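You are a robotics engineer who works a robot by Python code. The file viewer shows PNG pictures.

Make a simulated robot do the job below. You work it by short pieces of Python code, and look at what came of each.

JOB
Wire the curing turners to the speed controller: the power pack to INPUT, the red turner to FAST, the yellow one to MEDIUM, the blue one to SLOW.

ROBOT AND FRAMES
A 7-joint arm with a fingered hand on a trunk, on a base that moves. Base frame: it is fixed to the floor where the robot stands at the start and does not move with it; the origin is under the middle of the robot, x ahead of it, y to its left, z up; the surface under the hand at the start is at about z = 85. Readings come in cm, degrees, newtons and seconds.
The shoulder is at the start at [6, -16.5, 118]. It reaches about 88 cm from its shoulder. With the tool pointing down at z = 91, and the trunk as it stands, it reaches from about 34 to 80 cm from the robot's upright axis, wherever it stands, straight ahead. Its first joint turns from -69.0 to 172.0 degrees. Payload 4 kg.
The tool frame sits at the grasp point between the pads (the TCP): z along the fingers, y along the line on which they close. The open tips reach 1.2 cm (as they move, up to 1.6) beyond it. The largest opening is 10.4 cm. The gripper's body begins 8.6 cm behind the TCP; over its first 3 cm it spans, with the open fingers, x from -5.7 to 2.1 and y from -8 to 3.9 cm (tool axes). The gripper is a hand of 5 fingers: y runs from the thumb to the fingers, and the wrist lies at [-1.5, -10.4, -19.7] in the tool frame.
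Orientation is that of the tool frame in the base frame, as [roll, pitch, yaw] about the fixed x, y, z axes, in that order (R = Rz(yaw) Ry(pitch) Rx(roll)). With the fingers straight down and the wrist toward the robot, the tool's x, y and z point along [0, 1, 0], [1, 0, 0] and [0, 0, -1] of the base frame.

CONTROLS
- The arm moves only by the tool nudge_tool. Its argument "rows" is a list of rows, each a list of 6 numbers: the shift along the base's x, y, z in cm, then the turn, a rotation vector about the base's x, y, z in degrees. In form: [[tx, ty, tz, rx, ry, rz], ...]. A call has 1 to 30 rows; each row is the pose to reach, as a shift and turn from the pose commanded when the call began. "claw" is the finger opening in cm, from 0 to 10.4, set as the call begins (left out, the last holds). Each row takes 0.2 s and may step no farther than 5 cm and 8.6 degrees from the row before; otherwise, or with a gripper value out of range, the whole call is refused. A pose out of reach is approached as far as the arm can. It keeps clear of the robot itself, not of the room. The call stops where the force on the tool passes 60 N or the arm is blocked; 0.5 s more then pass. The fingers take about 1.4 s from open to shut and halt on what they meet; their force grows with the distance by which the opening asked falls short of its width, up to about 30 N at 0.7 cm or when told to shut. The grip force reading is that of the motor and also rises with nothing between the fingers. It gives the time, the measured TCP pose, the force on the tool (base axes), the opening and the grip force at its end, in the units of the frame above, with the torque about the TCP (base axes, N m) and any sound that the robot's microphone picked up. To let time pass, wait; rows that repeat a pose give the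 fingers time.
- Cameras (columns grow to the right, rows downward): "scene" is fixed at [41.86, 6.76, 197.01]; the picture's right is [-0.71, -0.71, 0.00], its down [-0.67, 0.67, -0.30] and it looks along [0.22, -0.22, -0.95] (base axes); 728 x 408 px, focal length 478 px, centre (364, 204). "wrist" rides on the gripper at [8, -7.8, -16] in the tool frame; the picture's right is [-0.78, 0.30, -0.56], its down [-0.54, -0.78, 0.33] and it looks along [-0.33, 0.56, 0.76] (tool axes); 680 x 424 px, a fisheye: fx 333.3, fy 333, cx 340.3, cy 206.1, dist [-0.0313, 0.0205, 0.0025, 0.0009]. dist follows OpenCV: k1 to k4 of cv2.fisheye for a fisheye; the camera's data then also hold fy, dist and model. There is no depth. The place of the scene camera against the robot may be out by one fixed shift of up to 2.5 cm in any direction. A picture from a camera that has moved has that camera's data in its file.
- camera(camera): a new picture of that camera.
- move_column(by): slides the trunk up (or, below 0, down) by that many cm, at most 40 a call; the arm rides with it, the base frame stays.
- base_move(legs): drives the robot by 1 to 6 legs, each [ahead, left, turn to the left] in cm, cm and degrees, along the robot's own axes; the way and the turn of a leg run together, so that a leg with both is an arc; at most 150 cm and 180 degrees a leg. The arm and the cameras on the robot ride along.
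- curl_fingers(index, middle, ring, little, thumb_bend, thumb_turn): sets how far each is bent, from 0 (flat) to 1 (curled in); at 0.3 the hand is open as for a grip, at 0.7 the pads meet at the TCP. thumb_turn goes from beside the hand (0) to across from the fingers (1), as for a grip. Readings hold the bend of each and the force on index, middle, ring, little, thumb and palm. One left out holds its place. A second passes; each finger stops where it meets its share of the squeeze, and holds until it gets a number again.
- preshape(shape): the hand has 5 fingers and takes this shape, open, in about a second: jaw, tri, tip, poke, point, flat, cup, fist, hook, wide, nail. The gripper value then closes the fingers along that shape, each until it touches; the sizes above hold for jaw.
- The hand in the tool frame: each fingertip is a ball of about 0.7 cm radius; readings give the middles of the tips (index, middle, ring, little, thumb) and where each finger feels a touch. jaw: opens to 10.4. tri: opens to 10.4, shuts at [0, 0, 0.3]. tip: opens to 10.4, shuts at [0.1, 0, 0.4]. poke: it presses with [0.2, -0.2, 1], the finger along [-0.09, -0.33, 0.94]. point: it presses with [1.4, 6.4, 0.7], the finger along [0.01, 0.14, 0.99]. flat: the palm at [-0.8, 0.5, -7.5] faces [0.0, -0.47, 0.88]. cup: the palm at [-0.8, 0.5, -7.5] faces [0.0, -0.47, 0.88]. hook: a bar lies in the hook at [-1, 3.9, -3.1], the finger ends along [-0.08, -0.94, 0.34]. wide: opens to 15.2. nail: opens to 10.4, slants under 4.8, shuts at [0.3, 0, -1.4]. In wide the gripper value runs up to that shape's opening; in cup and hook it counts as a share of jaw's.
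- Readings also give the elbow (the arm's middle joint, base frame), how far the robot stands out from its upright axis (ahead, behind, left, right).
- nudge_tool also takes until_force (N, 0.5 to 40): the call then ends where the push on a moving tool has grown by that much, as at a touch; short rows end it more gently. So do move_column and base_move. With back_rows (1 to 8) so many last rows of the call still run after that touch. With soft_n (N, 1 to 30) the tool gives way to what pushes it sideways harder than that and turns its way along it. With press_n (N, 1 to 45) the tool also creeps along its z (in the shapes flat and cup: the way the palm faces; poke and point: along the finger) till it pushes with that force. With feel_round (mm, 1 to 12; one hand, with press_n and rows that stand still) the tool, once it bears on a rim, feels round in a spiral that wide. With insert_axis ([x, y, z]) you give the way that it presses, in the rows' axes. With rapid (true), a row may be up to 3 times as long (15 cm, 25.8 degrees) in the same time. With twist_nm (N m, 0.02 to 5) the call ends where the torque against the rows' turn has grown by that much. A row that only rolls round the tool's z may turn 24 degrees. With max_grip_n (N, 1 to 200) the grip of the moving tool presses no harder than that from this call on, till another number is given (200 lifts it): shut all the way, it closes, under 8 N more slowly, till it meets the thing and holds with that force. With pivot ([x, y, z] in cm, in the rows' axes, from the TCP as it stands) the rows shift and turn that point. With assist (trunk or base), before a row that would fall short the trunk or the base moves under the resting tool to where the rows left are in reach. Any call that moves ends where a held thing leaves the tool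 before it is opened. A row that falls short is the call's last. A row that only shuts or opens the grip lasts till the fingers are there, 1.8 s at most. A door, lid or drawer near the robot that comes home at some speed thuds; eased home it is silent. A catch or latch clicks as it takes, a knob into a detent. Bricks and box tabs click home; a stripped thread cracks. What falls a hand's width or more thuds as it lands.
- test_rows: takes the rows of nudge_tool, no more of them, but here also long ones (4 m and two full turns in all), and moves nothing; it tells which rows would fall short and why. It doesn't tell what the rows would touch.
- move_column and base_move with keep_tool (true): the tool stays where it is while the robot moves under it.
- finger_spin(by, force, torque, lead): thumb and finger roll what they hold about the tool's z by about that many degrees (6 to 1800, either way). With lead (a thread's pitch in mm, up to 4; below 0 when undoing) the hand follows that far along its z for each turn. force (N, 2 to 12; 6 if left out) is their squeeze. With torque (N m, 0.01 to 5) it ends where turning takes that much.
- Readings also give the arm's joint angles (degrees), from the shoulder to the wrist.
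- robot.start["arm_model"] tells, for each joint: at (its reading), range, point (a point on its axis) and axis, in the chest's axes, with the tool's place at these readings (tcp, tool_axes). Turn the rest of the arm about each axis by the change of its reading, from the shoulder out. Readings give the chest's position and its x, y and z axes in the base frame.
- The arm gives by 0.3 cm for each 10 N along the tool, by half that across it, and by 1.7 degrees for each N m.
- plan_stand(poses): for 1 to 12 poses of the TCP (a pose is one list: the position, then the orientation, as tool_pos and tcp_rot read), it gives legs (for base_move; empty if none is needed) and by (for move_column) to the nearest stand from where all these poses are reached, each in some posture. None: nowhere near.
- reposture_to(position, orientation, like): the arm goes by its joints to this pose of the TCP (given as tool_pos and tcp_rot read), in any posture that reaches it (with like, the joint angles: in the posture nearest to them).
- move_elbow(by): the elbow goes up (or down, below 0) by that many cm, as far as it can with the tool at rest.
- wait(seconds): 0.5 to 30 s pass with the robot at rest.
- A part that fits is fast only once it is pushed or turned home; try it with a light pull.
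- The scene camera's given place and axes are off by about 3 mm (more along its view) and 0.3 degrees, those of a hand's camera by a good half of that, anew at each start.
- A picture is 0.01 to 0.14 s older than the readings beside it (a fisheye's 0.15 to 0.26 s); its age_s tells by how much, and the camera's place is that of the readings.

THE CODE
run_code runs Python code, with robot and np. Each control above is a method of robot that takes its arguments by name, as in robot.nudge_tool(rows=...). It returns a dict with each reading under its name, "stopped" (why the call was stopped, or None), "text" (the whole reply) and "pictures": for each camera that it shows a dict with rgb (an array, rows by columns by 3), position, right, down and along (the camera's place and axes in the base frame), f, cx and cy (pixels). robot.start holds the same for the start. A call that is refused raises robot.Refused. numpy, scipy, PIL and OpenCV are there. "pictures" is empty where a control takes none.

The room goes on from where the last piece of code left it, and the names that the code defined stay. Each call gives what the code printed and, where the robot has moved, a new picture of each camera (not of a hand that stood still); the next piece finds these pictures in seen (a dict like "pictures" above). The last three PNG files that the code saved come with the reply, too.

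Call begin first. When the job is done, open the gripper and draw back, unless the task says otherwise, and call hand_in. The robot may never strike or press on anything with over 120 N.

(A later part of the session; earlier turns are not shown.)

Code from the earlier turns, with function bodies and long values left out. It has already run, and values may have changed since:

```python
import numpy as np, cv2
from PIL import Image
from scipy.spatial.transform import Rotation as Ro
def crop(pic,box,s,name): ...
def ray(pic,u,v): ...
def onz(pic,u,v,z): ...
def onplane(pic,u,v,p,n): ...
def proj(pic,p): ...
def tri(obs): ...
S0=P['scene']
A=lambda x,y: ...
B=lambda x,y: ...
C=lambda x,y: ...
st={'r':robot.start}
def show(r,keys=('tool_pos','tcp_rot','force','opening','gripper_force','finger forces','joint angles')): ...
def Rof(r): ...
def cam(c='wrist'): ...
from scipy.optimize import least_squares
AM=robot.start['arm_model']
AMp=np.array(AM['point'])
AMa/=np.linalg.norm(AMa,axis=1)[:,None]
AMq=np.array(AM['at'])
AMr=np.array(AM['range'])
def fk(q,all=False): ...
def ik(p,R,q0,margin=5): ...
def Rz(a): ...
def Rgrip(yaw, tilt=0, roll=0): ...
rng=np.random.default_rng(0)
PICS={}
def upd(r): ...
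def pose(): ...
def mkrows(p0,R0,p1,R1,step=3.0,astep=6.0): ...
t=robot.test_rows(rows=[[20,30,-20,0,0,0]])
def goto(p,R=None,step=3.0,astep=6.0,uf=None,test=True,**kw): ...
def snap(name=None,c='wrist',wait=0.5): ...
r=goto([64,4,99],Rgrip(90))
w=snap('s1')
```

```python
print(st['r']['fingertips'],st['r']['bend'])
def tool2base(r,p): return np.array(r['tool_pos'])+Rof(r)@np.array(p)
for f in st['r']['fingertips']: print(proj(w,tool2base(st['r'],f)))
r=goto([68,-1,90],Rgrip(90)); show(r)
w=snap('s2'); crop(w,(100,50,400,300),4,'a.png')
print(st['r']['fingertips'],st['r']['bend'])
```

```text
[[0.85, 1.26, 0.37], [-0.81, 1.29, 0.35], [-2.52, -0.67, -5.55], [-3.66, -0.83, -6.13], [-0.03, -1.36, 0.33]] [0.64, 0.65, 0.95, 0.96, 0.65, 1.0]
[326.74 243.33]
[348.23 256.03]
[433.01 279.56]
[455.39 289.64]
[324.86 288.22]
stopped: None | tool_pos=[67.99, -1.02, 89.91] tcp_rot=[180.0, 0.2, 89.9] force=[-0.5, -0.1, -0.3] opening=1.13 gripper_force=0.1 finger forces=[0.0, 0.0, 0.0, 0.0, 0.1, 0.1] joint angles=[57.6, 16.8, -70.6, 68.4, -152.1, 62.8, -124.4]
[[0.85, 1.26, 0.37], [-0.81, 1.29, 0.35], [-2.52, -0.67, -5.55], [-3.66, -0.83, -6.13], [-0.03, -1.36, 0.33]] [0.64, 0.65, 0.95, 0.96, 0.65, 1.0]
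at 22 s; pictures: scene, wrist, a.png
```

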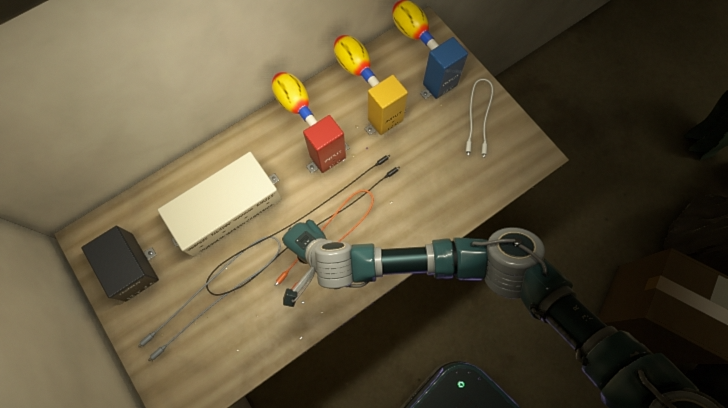

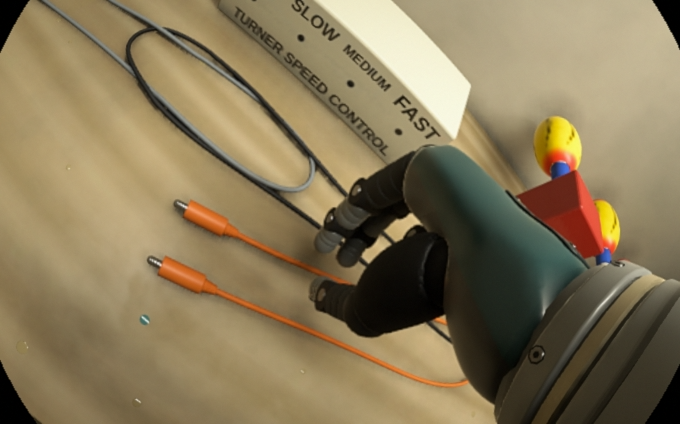

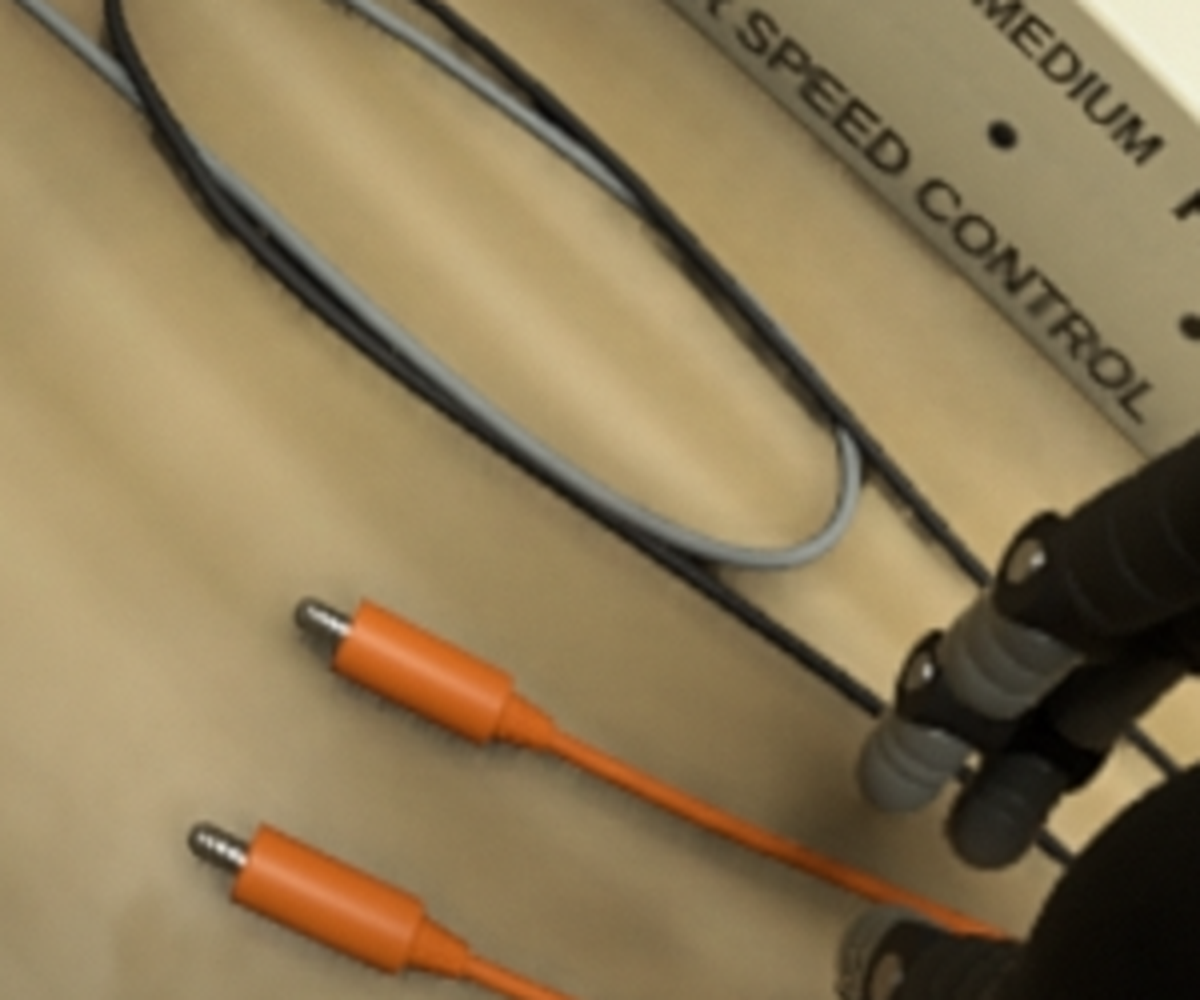

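```python
def blob(pic,u,v,rad=6,dark=True):
    g=pic['rgb'].astype(float).mean(2)
    for _ in range(3):
        u0,v0=int(round(u)),int(round(v))
        sub=g[v0-rad:v0+rad+1,u0-rad:u0+rad+1]
        yy,xx=np.mgrid[-rad:rad+1,-rad:rad+1]
        ring=(np.hypot(xx,yy)>rad-1.5)&(np.hypot(xx,yy)<=rad+.5)
        bg=np.median(sub[ring]); d=(bg-sub) if dark else (sub-bg)
        d[np.hypot(xx,yy)>rad]=0
        wgt=np.clip(d-0.35*d.max(),0,None)
        u=u0+(wgt*xx).sum()/wgt.sum(); v=v0+(wgt*yy).sum()/wgt.sum()
    return u,v
s1,s2=PICS['s1'],PICS['s2']
for nm,a,b in [('SLOW',(311,101),(301,38)),('MED',(348,136),(350,83))]:
    print(nm,tri([(s1,*blob(s1,*a)),(s2,*blob(s2,*b))]))
D=lambda x,y:(100+x/4-.5,50+y/4-.5)
for a in [(297,609),(347,635),(503,712),(553,737),(362,598),(332,668)]: print(onz(s2,*D(*a),85.6))
def plen(pts,f): 
    q=np.array([onz(S0,*f(*p),85.3) for p in pts]); return np.linalg.norm(np.diff(q,axis=0),axis=1).sum()
print('white',plen([(872,620),(880,550),(882,420),(895,345),(930,317),(965,340),(968,380),(945,460),(937,540),(936,628)],B))
print('orange',plen([(942,660),(990,603),(1090,480),(1185,372),(1250,300),(1295,282),(1330,305),(1325,355),(1260,430),(1150,530),(1043,648),(995,703)],A))
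print('grey',plen([(398,905),(460,852),(665,660),(810,525),(890,475),(940,468),(962,505),(940,560),(850,625),(740,703),(500,905),(437,960)],A))
print('black',plen([(1398,145),(1345,178),(1150,320),(930,462),(780,540),(700,595),(667,655),(700,698),(790,670),(900,595),(985,505),(1190,372),(1385,225),(1438,190)],A))
YAW=-9.4
nv=Rz(YAW)@[1,0,0]; tv=Rz(YAW)@[0,1,0]
def ds(d,s,z): return nv*d+tv*s+np.array([0,0,z])
def iks(p,R,bx,by,hd,cz,q0):
    Rb=Rz(hd); return ik(Rb.T@(p-np.array([bx,by,cz])),Rb.T@R,np.array(q0,float))
for hd in (0,-20,-40):
  for lat in (-15,0,15):
    b=ds(22,lat,0)
    for cz in (125,138):
      out=[]
      for roll in (0,30):
        q,e=iks(ds(80,0,89),Rgrip(YAW,25,roll),b[0],b[1],YAW+hd,cz,[80,25,-110,80,-110,85,-40])
        out.append(f"{np.round(q)} {e:.1f}")
      print(hd,lat,cz,*out)
```

```text
SLOW (array([84.82,  8.91, 89.21]), [array([ 0.4, -0. ]), array([-0.6,  0.1])])
MED (array([83.63,  3.07, 89.36]), [array([0.3, 0.1]), array([-0.5, -0.1])])
[68.04  8.98 85.6 ]
[68.15  8.06 85.6 ]
[68.5   5.22 85.6 ]
[68.6   4.29 85.6 ]
[68.83  8.18 85.6 ]
[67.53  7.99 85.6 ]
white 47.541609613570095
orange 65.86682862785892
grey 80.14423551667467
black 112.00282722184409
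0 -15 125 [  66.  -18.  -90.   49. -146.  108.  -16.] 0.5 [  85.   -2. -112.   74. -111.   73.    8.] 0.0
0 -15 138 [  53.  -18.  -90.   39. -158.   93.  -15.] 3.3 [  69.   -8. -115.   55. -120.   64.    5.] 0.0
0 0 125 [  90.    1. -124.   79. -111.   91.    3.] 0.0 [  76.   24.  -98.   93. -126.   80.   -0.] 0.0
0 0 138 [  72.   -5. -128.   59. -120.   83.    1.] 0.0 [  62.   19. -100.   78. -137.   69.   -1.] 0.0
0 15 125 [  82.   29. -112.   94. -132.   95.   -7.] 0.0 [  63.   46.  -81.  100. -132.   79.  -18.] 0.0
0 15 138 [  69.   21. -116.   77. -139.   84.   -4.] 0.0 [  52.   39.  -84.   85. -142.   66.  -18.] 0.0
-20 -15 125 [  59.  -18.  -90.   71. -157.  104.  -21.] 9.9 [  65.  -18.  -90.   65. -137.   84.  -11.] 2.6
-20 -15 138 [  52.  -18.  -98.   60. -159.   90.  -17.] 11.4 [  49.  -18.  -90.   54. -151.   71.  -15.] 4.3
-20 0 125 [  74.  -18. -106.   62. -134.   99.  -16.] 0.0 [  84.   -3. -111.   78. -115.   69.   -5.] 0.0
-20 0 138 [  53.  -18.  -98.   47. -159.   89.  -22.] 1.8 [  68.   -8. -114.   61. -125.   60.   -8.] 0.0
-20 15 125 [  89.   -1. -124.   79. -121.   83.   -9.] 0.0 [  78.   19. -100.   86. -123.   71.  -20.] 0.0
-20 15 138 [  72.   -6. -127.   60. -130.   75.  -10.] 0.0 [  64.   13. -102.   70. -133.   59.  -21.] 0.0
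-40 -15 125 [  56.  -18.  -96.   85. -159.   93.  -26.] 18.8 [  52.  -18.  -90.   80. -150.   79.  -21.] 12.1
-40 -15 138 [  50.  -18. -104.   74. -159.   82.  -23.] 19.7 [  40.  -18.  -94.   68. -159.   67.  -23.] 12.4
-40 0 125 [  59.  -18.  -95.   77. -159.   97.  -30.] 8.7 [  63.  -18.  -90.   70. -139.   80.  -26.] 2.6
-40 0 138 [  53.  -18. -105.   66. -159.   83.  -25.] 10.3 [  46.  -18.  -90.   58. -154.   68.  -31.] 3.9
-40 15 125 [  63.  -18.  -92.   63. -158.   95.  -38.] 0.1 [  84.   -9. -112.   70. -111.   60.  -27.] 0.0
-40 15 138 [  55.  -18. -104.   51. -159.   78.  -31.] 2.5 [  68.  -15. -116.   50. -119.   51.  -31.] 0.0
at 22 s; pictures: none, as the robot has not moved
```

```python
r=goto([60,0,103]); r=goto([40,-3,108],Rgrip(90,15)); show(r)
w=snap('s3')
g=(255*(w['rgb']/255.)**0.5).astype(np.uint8); Image.fromarray(g).resize((1360,848),Image.LANCZOS).save('a.png')
```

```text
stopped: None | tool_pos=[39.87, -2.95, 108.04] tcp_rot=[179.8, -14.8, 90.1] force=[0.5, 0.3, -0.6] opening=1.13 gripper_force=0.0 finger forces=[0.0, 0.0, 0.1, 0.0, 0.0, 0.0] joint angles=[50.5, 43.3, -57.1, 143.5, -141.9, 96.6, -96.4]
at 26 s; pictures: scene, wrist, a.png
```

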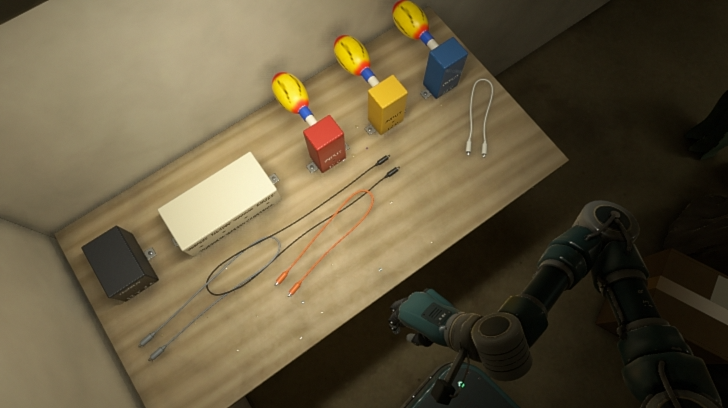

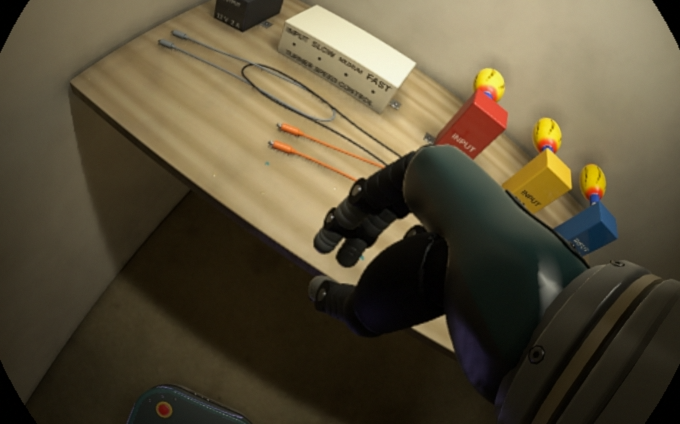

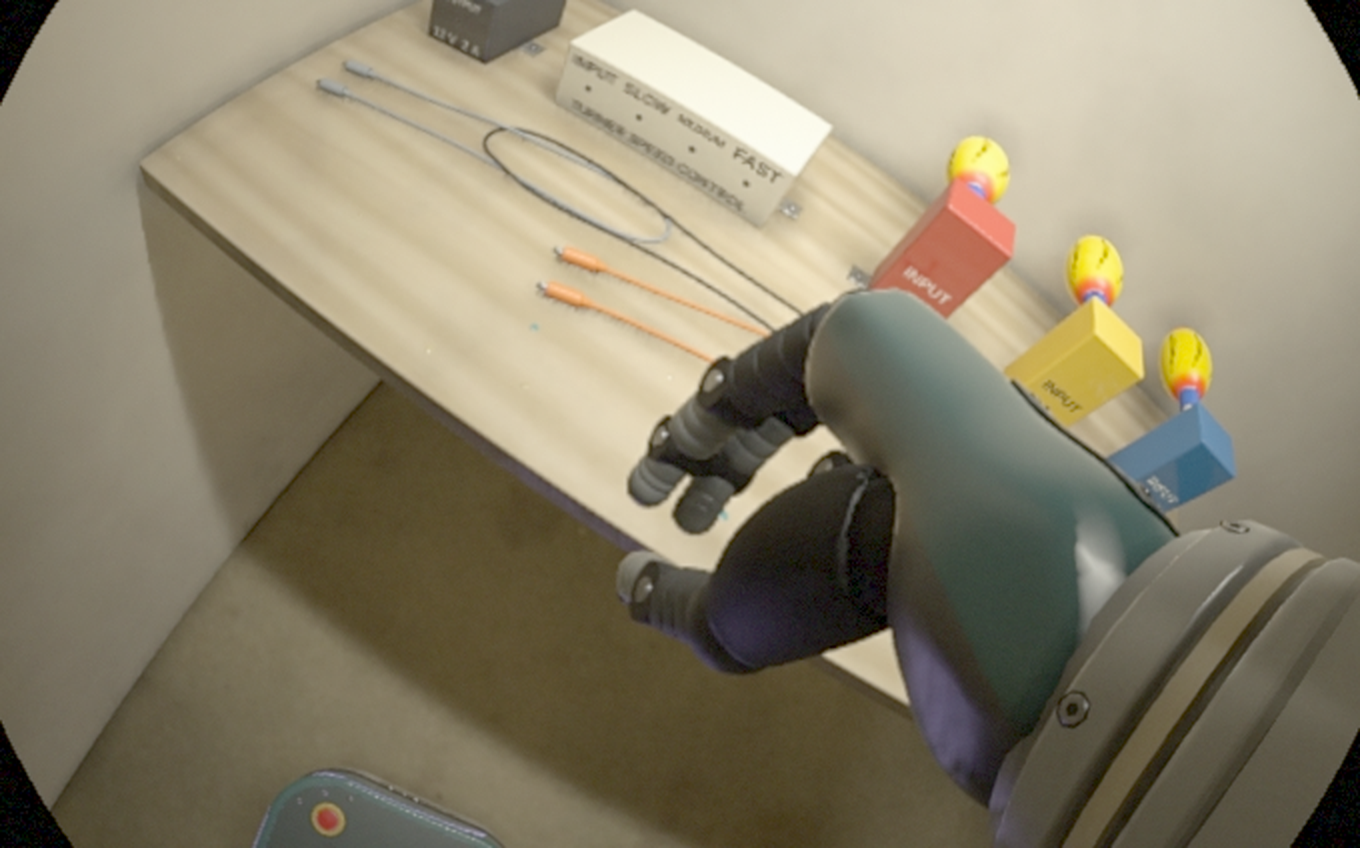

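```python
def tods(p): return np.array([p@nv,p@tv,p[2]])
for uv,z in [((120,272),0),((30,400),0),((190,192),0),((71,81),85),((200,187),85)]: print(tods(onz(w,*uv,z)))
def drive(d,s,hd=YAW):
    x,y,h=st['r']['robot x, y, heading']
    tgt=ds(d,s,0); v=Rz(-h)@(tgt-[x,y,0])
    legs=[]
    legs.append([float(v[0]),float(v[1]),0.])
    if abs(hd-h)>0.7: legs.append([0,0,float(hd-h)])
    r=upd(robot.base_move(legs=legs)); print(r['stopped'],r['robot x, y, heading'],tods(np.r_[r['robot x, y, heading'][:2],0]),r['stands out']); return r
r=goto([48,-10,110],Rgrip(70,15,10)); show(r)
r=drive(24,25); show(r)
```

```text
[37.08 57.79  0.  ]
[-27.69  57.94  -0.  ]
[82.07 57.12  0.  ]
[50.04 56.47 85.  ]
[49.39 21.87 85.  ]
stopped: None | tool_pos=[48.14, -10.15, 109.92] tcp_rot=[-169.4, -14.9, 67.4] force=[0.6, -0.6, -0.6] opening=1.13 gripper_force=0.1 finger forces=[0.0, 0.0, 0.1, 0.1, 0.0, 0.0] joint angles=[55.4, 46.6, -48.5, 126.9, -128.4, 99.9, -93.1]
None [28.48, 20.61, -9.3] [24.73 24.98  0.  ] [53.2, 24.0, 24.0, 48.1]
stopped: None | tool_pos=[74.08, 2.96, 110.03] tcp_rot=[-169.7, -15.0, 58.1] force=[-0.3, 0.3, 0.3] opening=1.13 gripper_force=0.0 finger forces=[0.1, 0.0, 0.0, 0.1, 0.0, 0.0] joint angles=[55.3, 46.6, -48.5, 127.0, -128.7, 99.7, -93.0]
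at 31 s; pictures: scene, wrist
```

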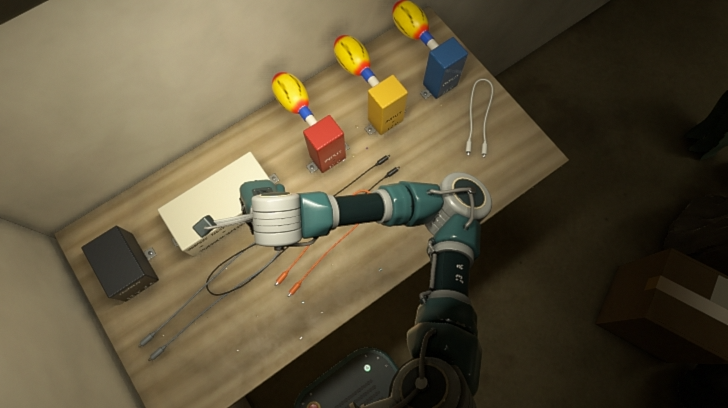

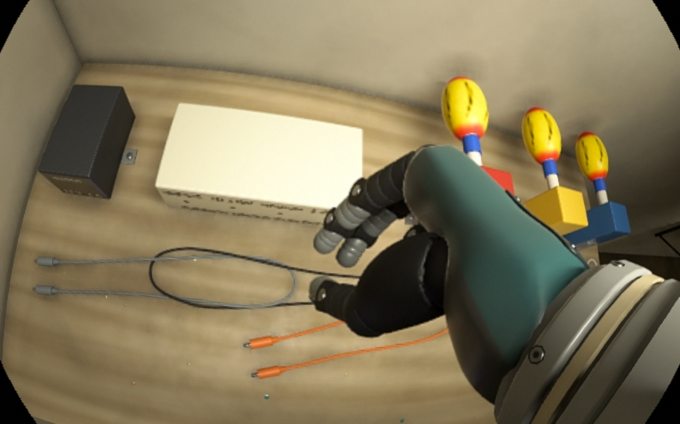

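```python
BOX={'ctl':(82.2,96,8.5,34,94),'pack':(82,97,42.5,52.5,94)}
for nm,s in (('red',-7.7),('yel',-25.7),('blu',-43.7)):
    BOX[nm]=(81.8,89,s-3.8,s+3.8,99); BOX[nm+'f']=(88,106,s-3.5,s+3.5,106)
SPH=[('cam',(8,-7.8,-16),3.2),('camarm',(4,-7.5,-16),2),('wrist',(-1.5,-10.4,-19.7),7.5),('cuff',(-1.5,-6,-13),4.5),('palm',(-1.7,-1,-9),4.1),('lit',(-4.5,1,-5),1.5),('lit2',(-4.5,3,-6),1.4),('kn',(1,4,-5),1.4),('th',(0,-4.5,-5),2.2),('pip',(0.5,3.8,-2),1.1)]
def clear(p,R):
    out=[]
    for nm,c,rad in SPH:
        q=tods(p+R@np.array(c,float))
        out.append((57.2-q[1]-rad,nm,'lwall')); out.append((106-q[0]-rad,nm,'bwall')); out.append((q[2]-85-rad,nm,'table'))
        for b,(d0,d1,s0,s1_,z1) in BOX.items():
            e=np.array([max(d0-q[0],q[0]-d1,0),max(s0-q[1],q[1]-s1_,0),max(q[2]-z1,0)])
            out.append((np.linalg.norm(e)-rad,nm,b))
    return min(out)
def pathclear(p,R):
    p0,R0=pose(); m=(99,)
    for row in mkrows(p0,R0,p,R,1.5,3):
        m=min(m,clear(p0+row[:3],Ro.from_rotvec(row[3:],degrees=True).as_matrix()@R0))
    return m
def go(p,R=None,minc=0.3,**kw):
    if R is None: R=pose()[1]
    c=pathclear(np.array(p,float),R)
    if c[0]<minc: raise RuntimeError(f'clearance {c}')
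    return goto(p,R,**kw)
def G(yaw,tilt=0,roll=0): return Rgrip(YAW+yaw,tilt,roll)
views=[((72,8,93),(90,0,-20)),((74,22,92),(90,0,-20)),((73,38,92),(90,0,-15)),((74,38,92),(65,20,0))]
for i,(p,a) in enumerate(views):
    if i==0: go(ds(70,12,102))
    r=go(ds(*p),G(*a)); show(r,('tool_pos','joint angles')); snap(f'c{i}')
def sheet(names,fn='a.png',cols=2):
    ims=[PICS[n]['rgb'] for n in names]
    while len(ims)%cols: ims.append(ims[0]*0)
    Image.fromarray(np.vstack([np.hstack(ims[i:i+cols]) for i in range(0,len(ims),cols)])).save(fn)
sheet(['c0','c1','c2','c3'])
```

```text
TEST: would fall short: row 1 (row 1: joint 5 at its end (1 is at the shoulder); short by 4.4 cm and 16.0 degrees; another posture of the arm reaches the last pose; with assist the robot looks for a place from which the rows are in reach)
fingertips at the last pose, as now bent (base frame): [[73.9, -3.3, 93.0], [73.6, -5.0, 93.0], [69.5, -6.0, 97.9], [69.0, -7.0, 98.4], [71.2, -3.7, 92.2]]
Traceback (most recent call last):
  File "code12", line 29, in <module>
    r=go(ds(*p),G(*a)); show(r,('tool_pos','joint angles')); snap(f'c{i}')
  File "code12", line 24, in go
    return goto(p,R,**kw)
  File "code7", line 10, in goto
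    print('TEST:',t['text']); raise RuntimeError('not in reach')
                              ^^^^^^^^^^^^^^^^^^^^^^^^^^^^^^^^^^
RuntimeError: not in reach
at 32 s; pictures: scene, wrist
```

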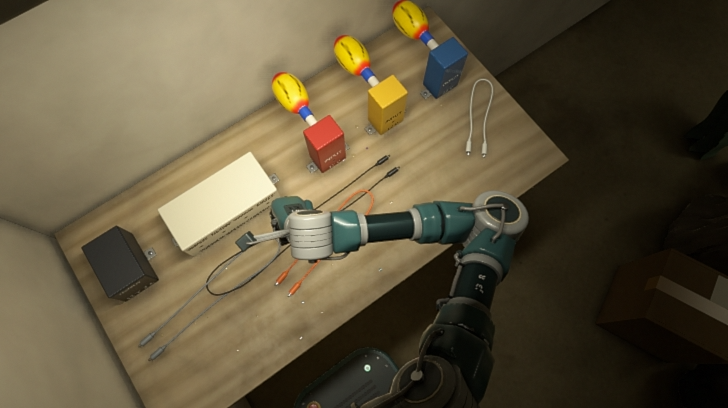

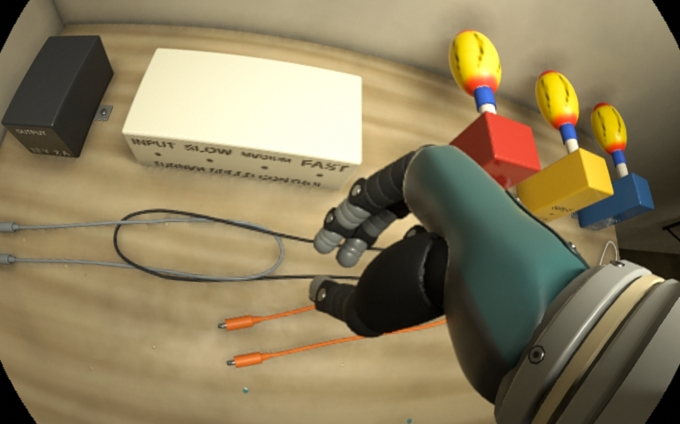

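```python
def reach(p,R):
    p0,R0=pose(); t=robot.test_rows(rows=[mkrows(p0,R0,np.array(p,float),R)[-1]])
    return 'ok' if 'every row is in reach' in t['text'] else t['text'].split('\n')[0][18:110]
show(st['r']); print(st['r']['chest position'],st['r']['elbow'])
for p in [(72,8,93),(74,22,92),(73,38,92)]:
    for a in [(90,0,0),(90,20,0),(70,0,-15),(60,20,-15),(45,30,-15),(0,30,0),(0,30,30),(0,45,15)]:
        print(p,a,reach(ds(*p),G(*a)))
```

```text
stopped: None | tool_pos=[70.92, 0.34, 101.98] tcp_rot=[-169.7, -15.1, 58.2] force=[-0.7, -0.6, -0.8] opening=1.13 gripper_force=0.0 finger forces=[0.0, 0.1, 0.0, 0.0, 0.0, 0.0] joint angles=[42.4, 55.8, -51.5, 130.4, -137.0, 86.4, -92.8]
[28.37, 20.12, 130.13] [41.5, -25.86, 115.83]
(72, 8, 93) (90, 0, 0) ok
(72, 8, 93) (90, 20, 0) ok
(72, 8, 93) (70, 0, -15) ok
(72, 8, 93) (60, 20, -15) row 1 (row 1: joint 5 at its end (1 is at the shoulder); short by 4.5 cm and 12.0 degrees; a
(72, 8, 93) (45, 30, -15) row 1 (row 1: joint 5 at its end (1 is at the shoulder); short by 5.4 cm and 20.0 degrees; a
(72, 8, 93) (0, 30, 0) ok
(72, 8, 93) (0, 30, 30) ok
(72, 8, 93) (0, 45, 15) ok
(74, 22, 92) (90, 0, 0) ok
(74, 22, 92) (90, 20, 0) ok
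(74, 22, 92) (70, 0, -15) ok
(74, 22, 92) (60, 20, -15) ok
(74, 22, 92) (45, 30, -15) ok
(74, 22, 92) (0, 30, 0) ok
(74, 22, 92) (0, 30, 30) ok
(74, 22, 92) (0, 45, 15) ok
(73, 38, 92) (90, 0, 0) ok
(73, 38, 92) (90, 20, 0) ok
(73, 38, 92) (70, 0, -15) ok
(73, 38, 92) (60, 20, -15) ok
(73, 38, 92) (45, 30, -15) ok
(73, 38, 92) (0, 30, 0) ok
(73, 38, 92) (0, 30, 30) ok
(73, 38, 92) (0, 45, 15) ok
at 32 s; pictures: scene, wrist
```

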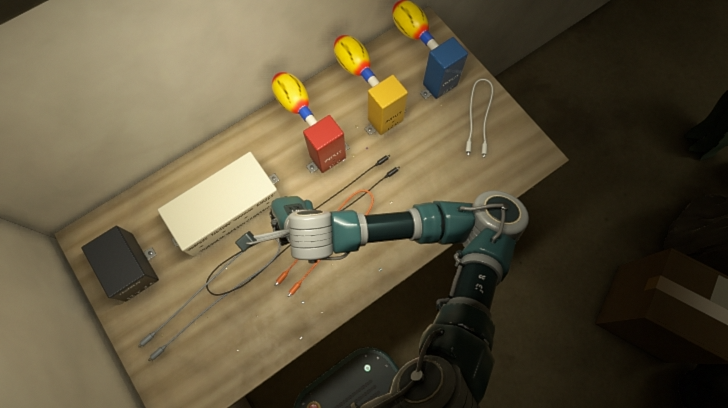

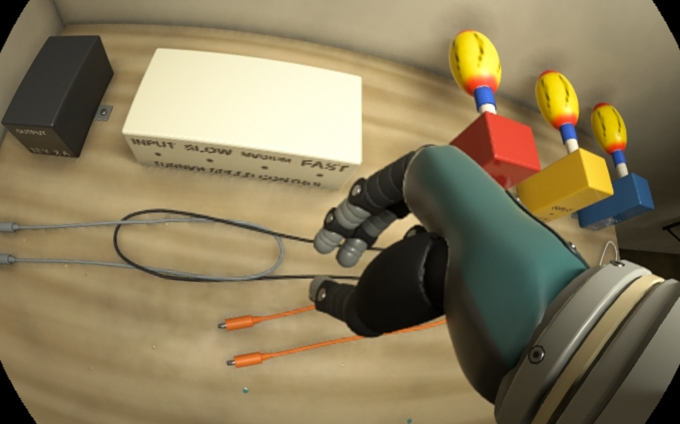

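```python
def sheet(names,fn='a.png',cols=2):
    ims=[PICS[n]['rgb'] for n in names]
    while len(ims)%cols: ims.append(ims[0]*0)
    Image.fromarray(np.vstack([np.hstack(ims[i:i+cols]) for i in range(0,len(ims),cols)])).save(fn)
snap('c0')
views=[((73,4,92),(90,0,0)),((74,20,91),(85,0,-10)),((75,37,91),(90,0,-10)),((75,41,91),(60,20,-15)),((73,41,91),(30,35,-5)),((73,46,91),(0,35,30)),((72,30,91),(0,40,5))]
for i,(p,a) in enumerate(views):
    try:
        r=go(ds(*p),G(*a)); show(r,('tool_pos','joint angles','elbow')); snap(f'c{i+1}')
    except RuntimeError as e: print(i,e)
sheet([f'c{i}' for i in range(4) if f'c{i}' in PICS]); sheet([f'c{i}' for i in range(4,8) if f'c{i}' in PICS],'b.png')
```

```text
stopped: None | tool_pos=[72.84, -7.95, 91.92] joint angles=[35.9, 62.4, -60.6, 118.6, -152.0, 62.3, -118.5] elbow=[37.53, -27.54, 116.58]
stopped: None | tool_pos=[76.08, 7.55, 91.06] joint angles=[78.8, 32.9, -119.0, 116.5, -164.2, 77.9, -66.3] elbow=[57.08, -17.86, 123.65]
stopped: None | tool_pos=[80.06, 24.32, 91.06] joint angles=[76.5, 7.0, -113.3, 99.2, -156.0, 81.4, -68.2] elbow=[63.58, -4.17, 120.98]
stopped: None | tool_pos=[80.74, 28.1, 91.03] joint angles=[67.9, -1.6, -110.6, 91.1, -164.3, 96.1, -39.2] elbow=[62.58, 0.74, 116.45]
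stopped: None | tool_pos=[78.63, 28.76, 91.1] joint angles=[59.9, -6.1, -104.6, 86.3, -164.2, 109.1, -13.5] elbow=[60.53, 4.14, 112.55]
stopped: None | tool_pos=[79.58, 33.23, 90.81] joint angles=[57.2, -8.2, -91.9, 80.3, -150.3, 98.9, 18.0] elbow=[59.95, 5.47, 111.82]
stopped: None | tool_pos=[75.89, 17.89, 91.1] joint angles=[71.5, 0.6, -113.9, 94.8, -136.1, 111.3, 27.9] elbow=[63.81, -0.31, 118.21]
at 50 s; pictures: scene, wrist, a.png, b.png
```

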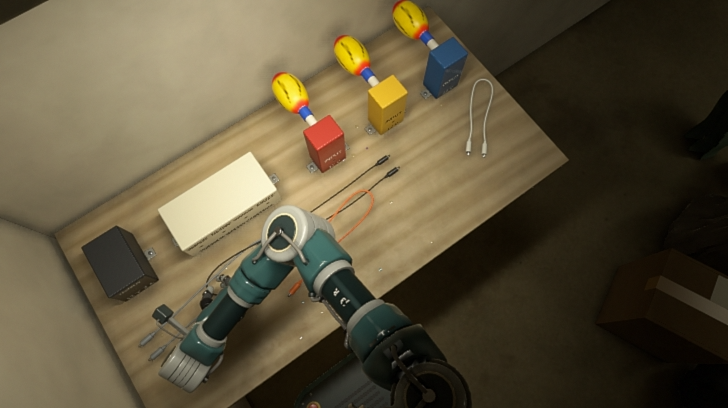

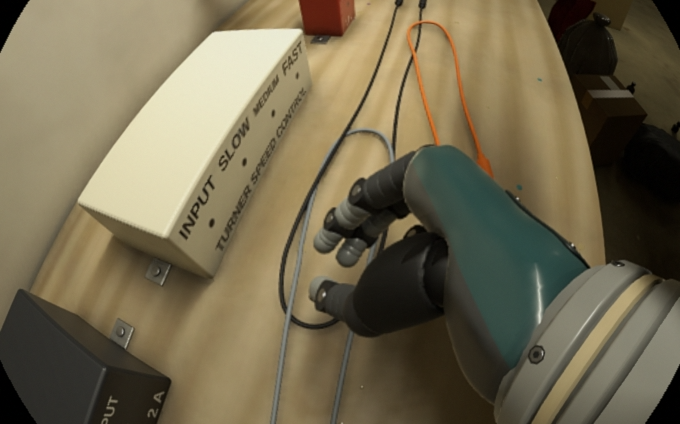

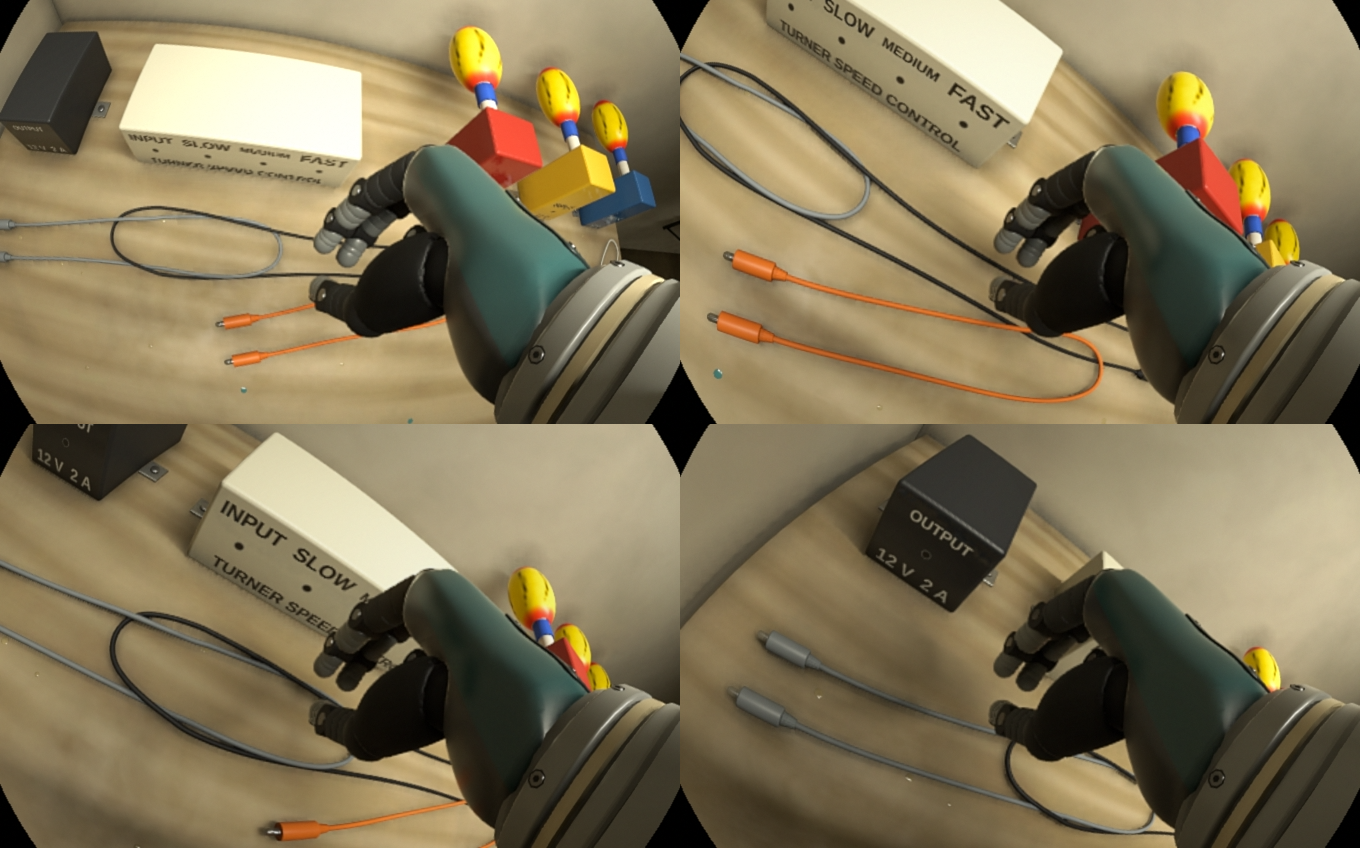

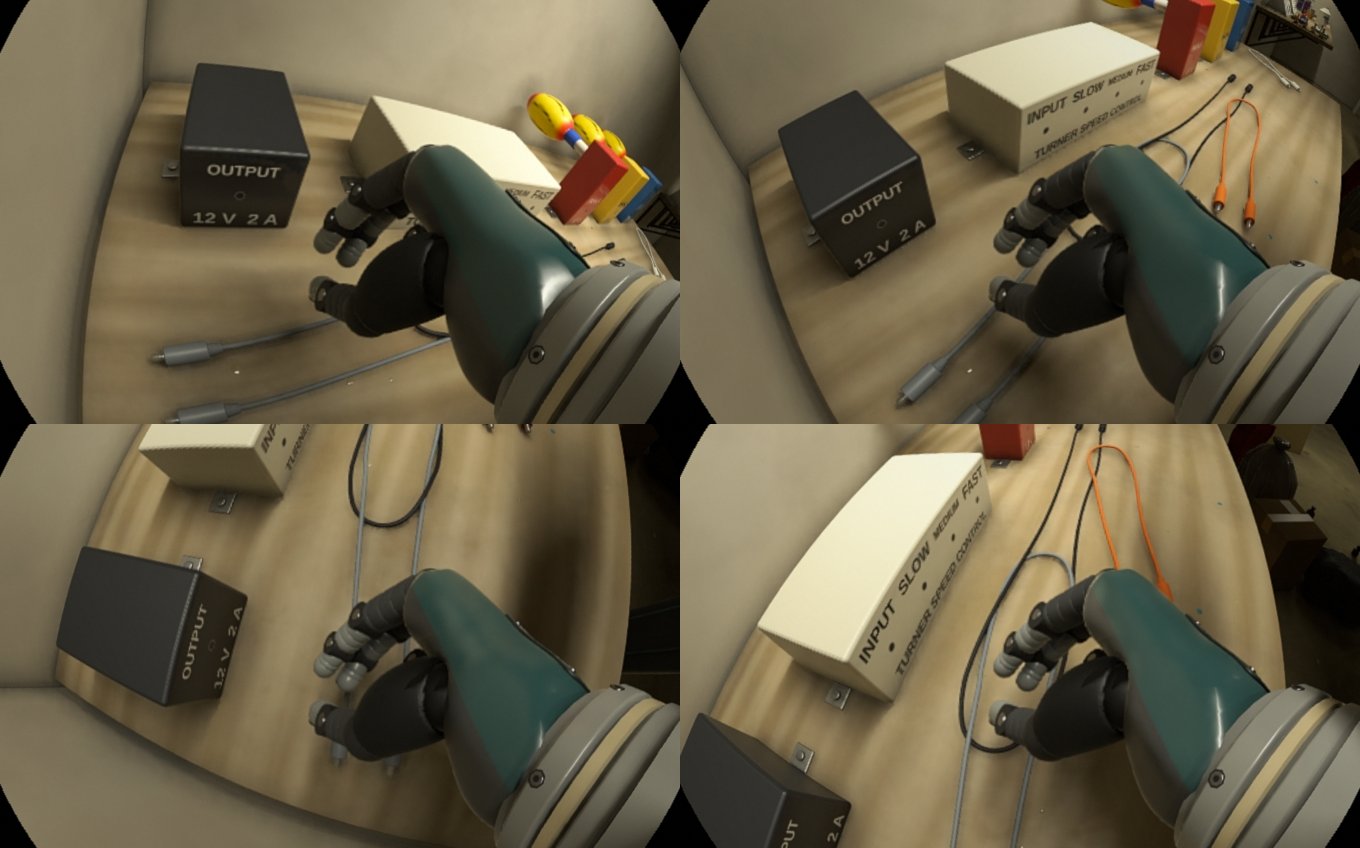

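```python
OBS={}
def addobs(pn,lm,u,v,rad=6,dark=True,refine=True):
    if refine: u,v=blob(PICS[pn],u,v,rad,dark)
    OBS[(pn,lm)]=(u,v)
raw={'c0':{'IN':(155,149),'SL':(207,156),'ME':(262,163),'FA':(318,171)},
'c1':{'IN':(110,7),'SL':(162,41),'ME':(220,80),'FA':(283,124)},
'c2':{'IN':(239,122),'SL':(306,164),'PK':(65,18)},
'c3':{'PK':(246,130)},'c4':{'PK':(239,195)},
'c5':{'PK':(202,224),'IN':(366,130),'SL':(405,110),'ME':(436,94),'FA':(461,82)},
'c6':{'PK':(211,222),'IN':(283,17)},
'c7':{'IN':(211,222),'SL':(244,162),'ME':(273,113),'FA':(297,75)},
's1':{'IN':(274,67),'SL':(311,101),'ME':(348,136)},'s2':{'SL':(301,38),'ME':(350,83),'FA':(398,131)},
's3':{'IN':(294,44),'SL':(319,58),'ME':(345,74),'FA':(373,91)}}
tiles=[]
for pn,d in raw.items():
    for lm,(u,v) in d.items():
        if lm=='PK':
            addobs(pn,lm,u,v,refine=False)
            im=PICS[pn]['rgb'][max(v-12,0):v+13,u-12:u+13].astype(float); im=np.clip((im-im.min())*255/ (np.percentile(im,97)-im.min()),0,255).astype(np.uint8)
            t=cv2.resize(im,(300,300),interpolation=cv2.INTER_CUBIC); cv2.drawMarker(t,(150,150),(255,0,0),0,10); tiles.append(t)
        else: addobs(pn,lm,u,v,rad=6 if v>7 else 6)
Image.fromarray(np.hstack(tiles)).save('a.png')
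for lm in ['PK','IN','SL','ME','FA']:
    o=[(PICS[pn],*uv) for (pn,l),uv in OBS.items() if l==lm]
    p,e=tri(o); print(lm,tods(p),np.array(e).tolist())
for n in ['c0','c1','c2','c5','c7']:
    w=PICS[n];r=w['r'];R=Rof(r)
    print(R.T@(w['position']-r['tool_pos']),R.T@w['right'],R.T@w['along'])
```

```text
PK [82.56 45.63 89.08] [[1.0, -0.0], [-0.4, 0.2], [1.1, 0.0], [-1.1, -1.0], [1.4, 1.7]]
IN [82.42 28.64 89.14] [[0.9, 0.2], [0.1, -0.0], [1.2, -0.4], [-0.7, -0.5], [1.1, 1.4], [1.2, 0.7], [0.9, -0.2], [-0.5, -0.5]]
SL [82.36 22.65 89.14] [[0.7, 0.5], [-0.0, 0.1], [1.1, -0.3], [-0.7, -0.3], [1.0, 1.2], [0.6, -0.2], [-0.3, 0.2], [-0.4, -0.3]]
ME [82.31 16.65 89.17] [[0.7, 0.5], [0.3, 0.2], [-0.6, -0.3], [0.9, 0.9], [0.7, -0.3], [-0.1, 0.1], [-0.3, -0.4]]
FA [82.28 10.65 89.19] [[0.7, 0.4], [0.7, 0.2], [-0.6, -0.4], [0.7, 0.8], [-0.0, 0.2], [-0.3, -0.6]]
[  8.1   -7.84 -15.99] [-0.78  0.3  -0.56] [-0.33  0.56  0.76]
[  8.07  -7.71 -15.93] [-0.78  0.3  -0.56] [-0.33  0.56  0.76]
[  8.16  -7.73 -16.  ] [-0.78  0.3  -0.56] [-0.34  0.55  0.76]
[  7.82  -7.83 -15.88] [-0.78  0.3  -0.56] [-0.33  0.55  0.76]
[  8.05  -7.85 -16.06] [-0.78  0.3  -0.56] [-0.33  0.56  0.76]
at 50 s; pictures: a.png
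```

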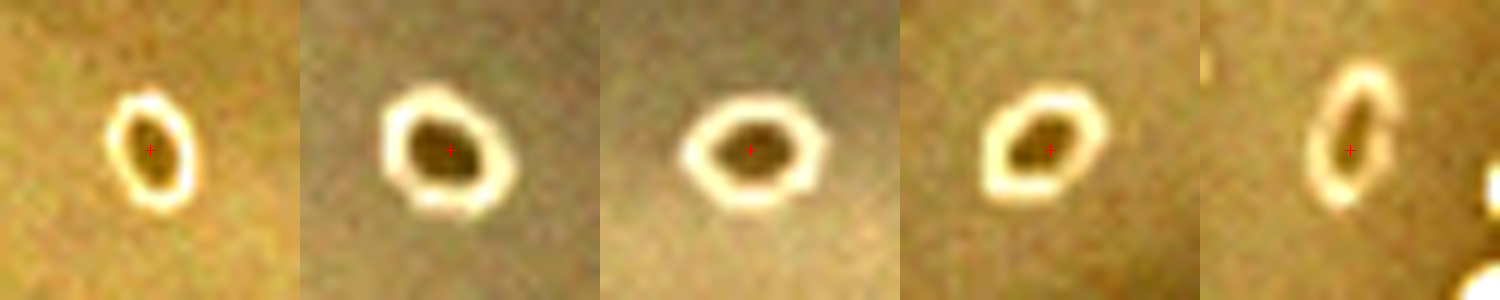

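```python
for pn,(du,dv) in {'c2':(1,1),'c3':(-4,1),'c4':(5,2),'c5':(-8,-6),'c6':(4,-14)}.items():
    u,v=raw[pn]['PK']; OBS[(pn,'PK')]=(u+du/12,v+dv/12)
def camR(w):
    M=np.array([w['right'],w['down'],w['along']]).T; U,_,Vt=np.linalg.svd(M); return U@Vt
def corr(w,x):
    R=camR(w); R2=R@Ro.from_rotvec(x[3:6],degrees=True).as_matrix()
    o=dict(w); o['position']=np.array(w['position'])+R@x[:3]; o['right'],o['down'],o['along']=R2.T
    return o
def BA(sig=0.3):
    lms=sorted({l for _,l in OBS})
    L0=np.array([tri([(PICS[pn],*uv) for (pn,l),uv in OBS.items() if l==lm])[0] for lm in lms])
    def f(x):
        L=x[6:].reshape(-1,3); C={pn:corr(PICS[pn],x) for pn in {p for p,_ in OBS}}
        e=[(proj(C[pn],L[lms.index(l)])-uv)/sig for (pn,l),uv in OBS.items()]
        return np.r_[np.ravel(e),x[:3]/0.2,x[3:6]/0.2]
    s=least_squares(f,np.r_[np.zeros(6),L0.ravel()])
    cov=np.linalg.inv(s.jac.T@s.jac); sd=np.sqrt(np.diag(cov))
    print('handeye',s.x[:6],'sd',sd[:6],'rms px',np.sqrt(np.mean(s.fun[:-6]**2))*sig)
    LM={l:s.x[6+3*i:9+3*i] for i,l in enumerate(lms)}
    for i,l in enumerate(lms): print(l,tods(LM[l]),sd[6+3*i:9+3*i])
    return s.x[:6],LM,s
HE,LM,s=BA()
print(np.round(s.fun[:-6].reshape(-1,2)*.3,1).tolist())
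cs=np.array([Rof(w['r']).T@(w['position']-w['r']['tool_pos']) for w in PICS.values()]); print(cs.mean(0),cs.std(0))
Rs=Ro.from_matrix([Rof(w['r']).T@camR(w) for w in PICS.values()]); print(Rs.mean().as_matrix(),(Rs*Rs.mean().inv()).as_rotvec(degrees=True).std(0))
```

```text
handeye [ 0.05  0.07  0.27  0.12  0.02 -0.14] sd [0.03 0.02 0.04 0.04 0.04 0.04] rms px 0.3895930376307147
FA [82.32 10.59 89.1 ] [0.03 0.02 0.04]
IN [82.48 28.54 88.95] [0.03 0.02 0.04]
ME [82.36 16.56 89.05] [0.02 0.02 0.04]
PK [82.59 45.48 88.93] [0.04 0.01 0.05]
SL [82.41 22.54 89.  ] [0.02 0.02 0.04]
[[0.6, -0.2], [0.5, 0.0], [0.5, 0.1], [0.4, 0.2], [-0.4, -0.3], [-0.5, -0.4], [-0.4, -0.4], [-0.1, -0.3], [0.0, -0.0], [0.4, 0.1], [0.3, -0.4], [-0.7, 0.9], [0.5, 0.4], [-0.7, -1.1], [-0.8, -0.3], [-0.5, -0.3], [-0.4, -0.3], [-0.3, -0.3], [0.1, 0.4], [0.8, 0.0], [0.1, 0.2], [0.2, 0.3], [0.2, 0.2], [0.2, 0.1], [0.5, 0.2], [0.5, 0.1], [0.5, 0.1], [-0.4, 0.2], [-0.2, 0.2], [-0.1, 0.2], [-0.3, 0.0], [-0.1, 0.1], [-0.1, -0.0], [-0.1, -0.2]]
[  8.04  -7.8  -15.96] [0.09 0.07 0.07]
[[-0.78 -0.53 -0.33]
 [ 0.3  -0.78  0.56]
 [-0.56  0.33  0.76]] [0.06 0.06 0.07]
at 50 s; pictures: none, as the robot has not moved
```

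```python
from scipy.ndimage import map_coordinates, gaussian_filter
CT=np.array([8.02,-7.8,-15.98]); RC=Rs.mean().as_matrix()
def toolpose(w):
    R=camR(w)@RC.T; return np.array(w['position'])-R@CT,R
def CW(w): return corr(w,HE) if w.get('model')=='fisheye' else w
def projN(pic,Pn):
    q=np.atleast_2d(Pn)-pic['position']
    x,y,z=q@pic['right'],q@pic['down'],q@pic['along']
    if pic.get('model')=='fisheye':
        r=np.hypot(x,y)+1e-12; t=np.arctan2(r,z); k=pic['dist']
        td=t*(1+k[0]*t**2+k[1]*t**4+k[2]*t**6+k[3]*t**8)
        return np.c_[pic['cx']+pic['f']*td*x/r, pic['cy']+pic['fy']*td*y/r]
    return np.c_[pic['cx']+pic['f']*x/z,pic['cy']+pic['f']*y/z]
DIM=dict(rb=0.63,L=2.8,rp=0.28,Lp=0.95,Lr=0.9)
def adir(yaw,pitch):
    y,p=np.radians([yaw,pitch]); return np.array([np.cos(y)*np.cos(p),np.sin(y)*np.cos(p),np.sin(p)])
def outline(c,sh,a,dim=None,parts='bfpr'):
    # sh: centre of the shoulder (body front); a: unit axis toward the tip. returns 3D points and outward 3D normals
    dim=dim or DIM; rb,L,rp,Lp,Lr=[dim[k] for k in('rb','L','rp','Lp','Lr')]
    v=sh-c['position']; v/=np.linalg.norm(v); e=np.cross(a,v); e/=np.linalg.norm(e); g=np.cross(e,a)  # g: away from camera
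    if g@v<0: g=-g
    Pn=[];Nn=[];lab=[]
    for sg in(1,-1):
        if 'b' in parts:
            for t in np.linspace(0.2,L-0.2,10): Pn.append(sh-a*t+sg*rb*e);Nn.append(sg*e);lab.append('b')
        if 'p' in parts:
            for t in np.linspace(0.35,Lp-rp,3): Pn.append(sh+a*t+sg*rp*e);Nn.append(sg*e);lab.append('p')
        if 'r' in parts:
            for t in np.linspace(0.3,0.8,3): Pn.append(sh-a*(L+t*Lr)+sg*(0.42-0.16*t)*e);Nn.append(sg*e);lab.append('r')
    if 'f' in parts:
        for th in np.radians([-65,-50,-35,35,50,65]):
            sg=-1 if a@v>0 else 1
            Pn.append(sh+rb*(np.sin(th)*e+sg*np.cos(th)*g));Nn.append(a);lab.append('f')
        for th in np.radians([-65,-50,50,65]):
            sg=1 if a@v>0 else -1
            Pn.append(sh-a*L+rb*(np.sin(th)*e+sg*np.cos(th)*g));Nn.append(-a);lab.append('e')
    if 'p' in parts:
        ap=a-(a@v)*v; ap/=np.linalg.norm(ap)
        for th in np.radians([-50,-25,0,25,50]):
            nn=np.cos(th)*ap+np.sin(th)*e
            Pn.append(sh+a*(Lp-rp)+rp*nn);Nn.append(nn);lab.append('t')
    return np.array(Pn),np.array(Nn),lab
def edges(c,Pn,Nn,rng_=3.):
    uv=projN(c,Pn); n2=projN(c,Pn+0.01*Nn)-uv; n2/=np.linalg.norm(n2,axis=1)[:,None]
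    ts=np.arange(-rng_-1,rng_+1.01,0.25); S=uv[:,None,:]+ts[None,:,None]*n2[:,None,:]
    im=gaussian_filter(c['rgb'].astype(float),(0.5,0.5,0))
    val=np.stack([map_coordinates(im[...,k],[S[...,1],S[...,0]],order=3,mode='nearest') for k in range(3)],-1)
    gr=np.linalg.norm(val[:,4:]-val[:,:-4],axis=-1); tt=ts[2:-2]
    gr=gr*np.exp(-0.5*(tt/(1.5*rng_))**2)
    i=np.clip(gr.argmax(1),1,len(tt)-2); k=np.arange(len(i))
    a_,b_,c_=gr[k,i-1],gr[k,i],gr[k,i+1]; den=a_-2*b_+c_
    off=tt[i]+0.25*np.clip(0.5*(a_-c_)/np.where(np.abs(den)<1e-9,1,den),-1,1)
    return uv+off[:,None]*n2,n2,b_
def fitplug(cs,x0,prior,fitdim=False,parts='bfp',mask=None,rngs=(4,3,2,1.5)):
    # x = shoulder xyz, yaw, pitch (base frame); prior: sigmas
    x0=np.array(x0,float); keys=['rb','L','rp','Lp']
    if fitdim: x0=np.r_[x0,[DIM[k] for k in keys]]; prior=np.r_[prior,[.1,.2,.05,.2]]
    x=x0.copy()
    def dm(x): return {**DIM,**dict(zip(keys,x[5:]))}
    for rg in rngs:
        E=[]
        for c in cs:
            Pn,Nn,lab=outline(c,x[:3],adir(*x[3:5]),dm(x),parts); q,n2,g=edges(c,Pn,Nn,rg)
            wt=np.clip(g/20,0,1)
            if mask is not None: wt=wt*mask(c,Pn,q)
            E.append((q,n2,wt))
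        def f(x):
            out=[]
            for c,(q,n2,wt) in zip(cs,E):
                Pn,_,_=outline(c,x[:3],adir(*x[3:5]),dm(x),parts); out.append(wt*((projN(c,Pn)-q)*n2).sum(1)/0.4)
            e=np.concatenate(out); e=np.sign(e)*np.sqrt(np.log1p(e**2))
            return np.r_[e,(x-x0)/prior]
        s=least_squares(f,x); x=s.x
    return x
def drawplug(cs,xs,fn='a.png',half=45,sc=7,extra=None,gam=1.0):
    tiles=[]
    for c in cs:
        xx=xs if isinstance(xs,list) else [xs]
        m=np.mean([projN(c,x[:3]-0.8*adir(*x[3:5]))[0] for x in xx],0); u0,v0=int(m[0])-half,int(m[1])-half
        im=np.array(Image.fromarray((255*(c['rgb']/255.)**gam).astype(np.uint8)).crop((u0,v0,u0+2*half,v0+2*half)).resize((2*half*sc,)*2,Image.BICUBIC))
        T=lambda q:(int(round((q[0]-u0+.5)*sc)),int(round((q[1]-v0+.5)*sc)))
        for x in xx:
            Pn,_,_=outline(c,x[:3],adir(*x[3:5]))
            for q in projN(c,Pn): cv2.circle(im,T(q),2,(0,255,255),-1)
        if extra is not None:
            for q in projN(c,extra): cv2.drawMarker(im,T(q),(255,0,255),0,10)
        tiles.append(im); print('crop origin',u0,v0,'scale',sc)
    cols=min(2,len(tiles))
    while len(tiles)%cols: tiles.append(tiles[0]*0)
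    Image.fromarray(np.vstack([np.hstack(tiles[i:i+cols]) for i in range(0,len(tiles),cols)])).save(fn)
def guess(c,tip,rear,z=85.63):
    a=onz(c,*tip,z); b=onz(c,*rear,z); d=(a-b)/np.linalg.norm(a-b); m=(a+b)/2
    return np.r_[m+d*((DIM['L']+DIM['Lp'])/2-DIM['Lp']),np.degrees(np.arctan2(d[1],d[0])),0]
cs=[CW(PICS[n]) for n in('s2','s1','c1','c0')]
x0=guess(cs[0],D(190,836),D(410,938)); print(x0)
x=fitplug(cs,x0,[1,1,.5,10,5],fitdim=True); print(x)
drawplug(cs,x)
```

```text
[64.2   7.45 85.63 97.17  0.  ]
[64.21  7.44 85.61 96.2  -2.28  0.64  2.67  0.25  0.95]
crop origin 127 225 scale 7
crop origin 187 229 scale 7
crop origin 5 279 scale 7
crop origin 195 313 scale 7
at 50 s; pictures: a.png
```

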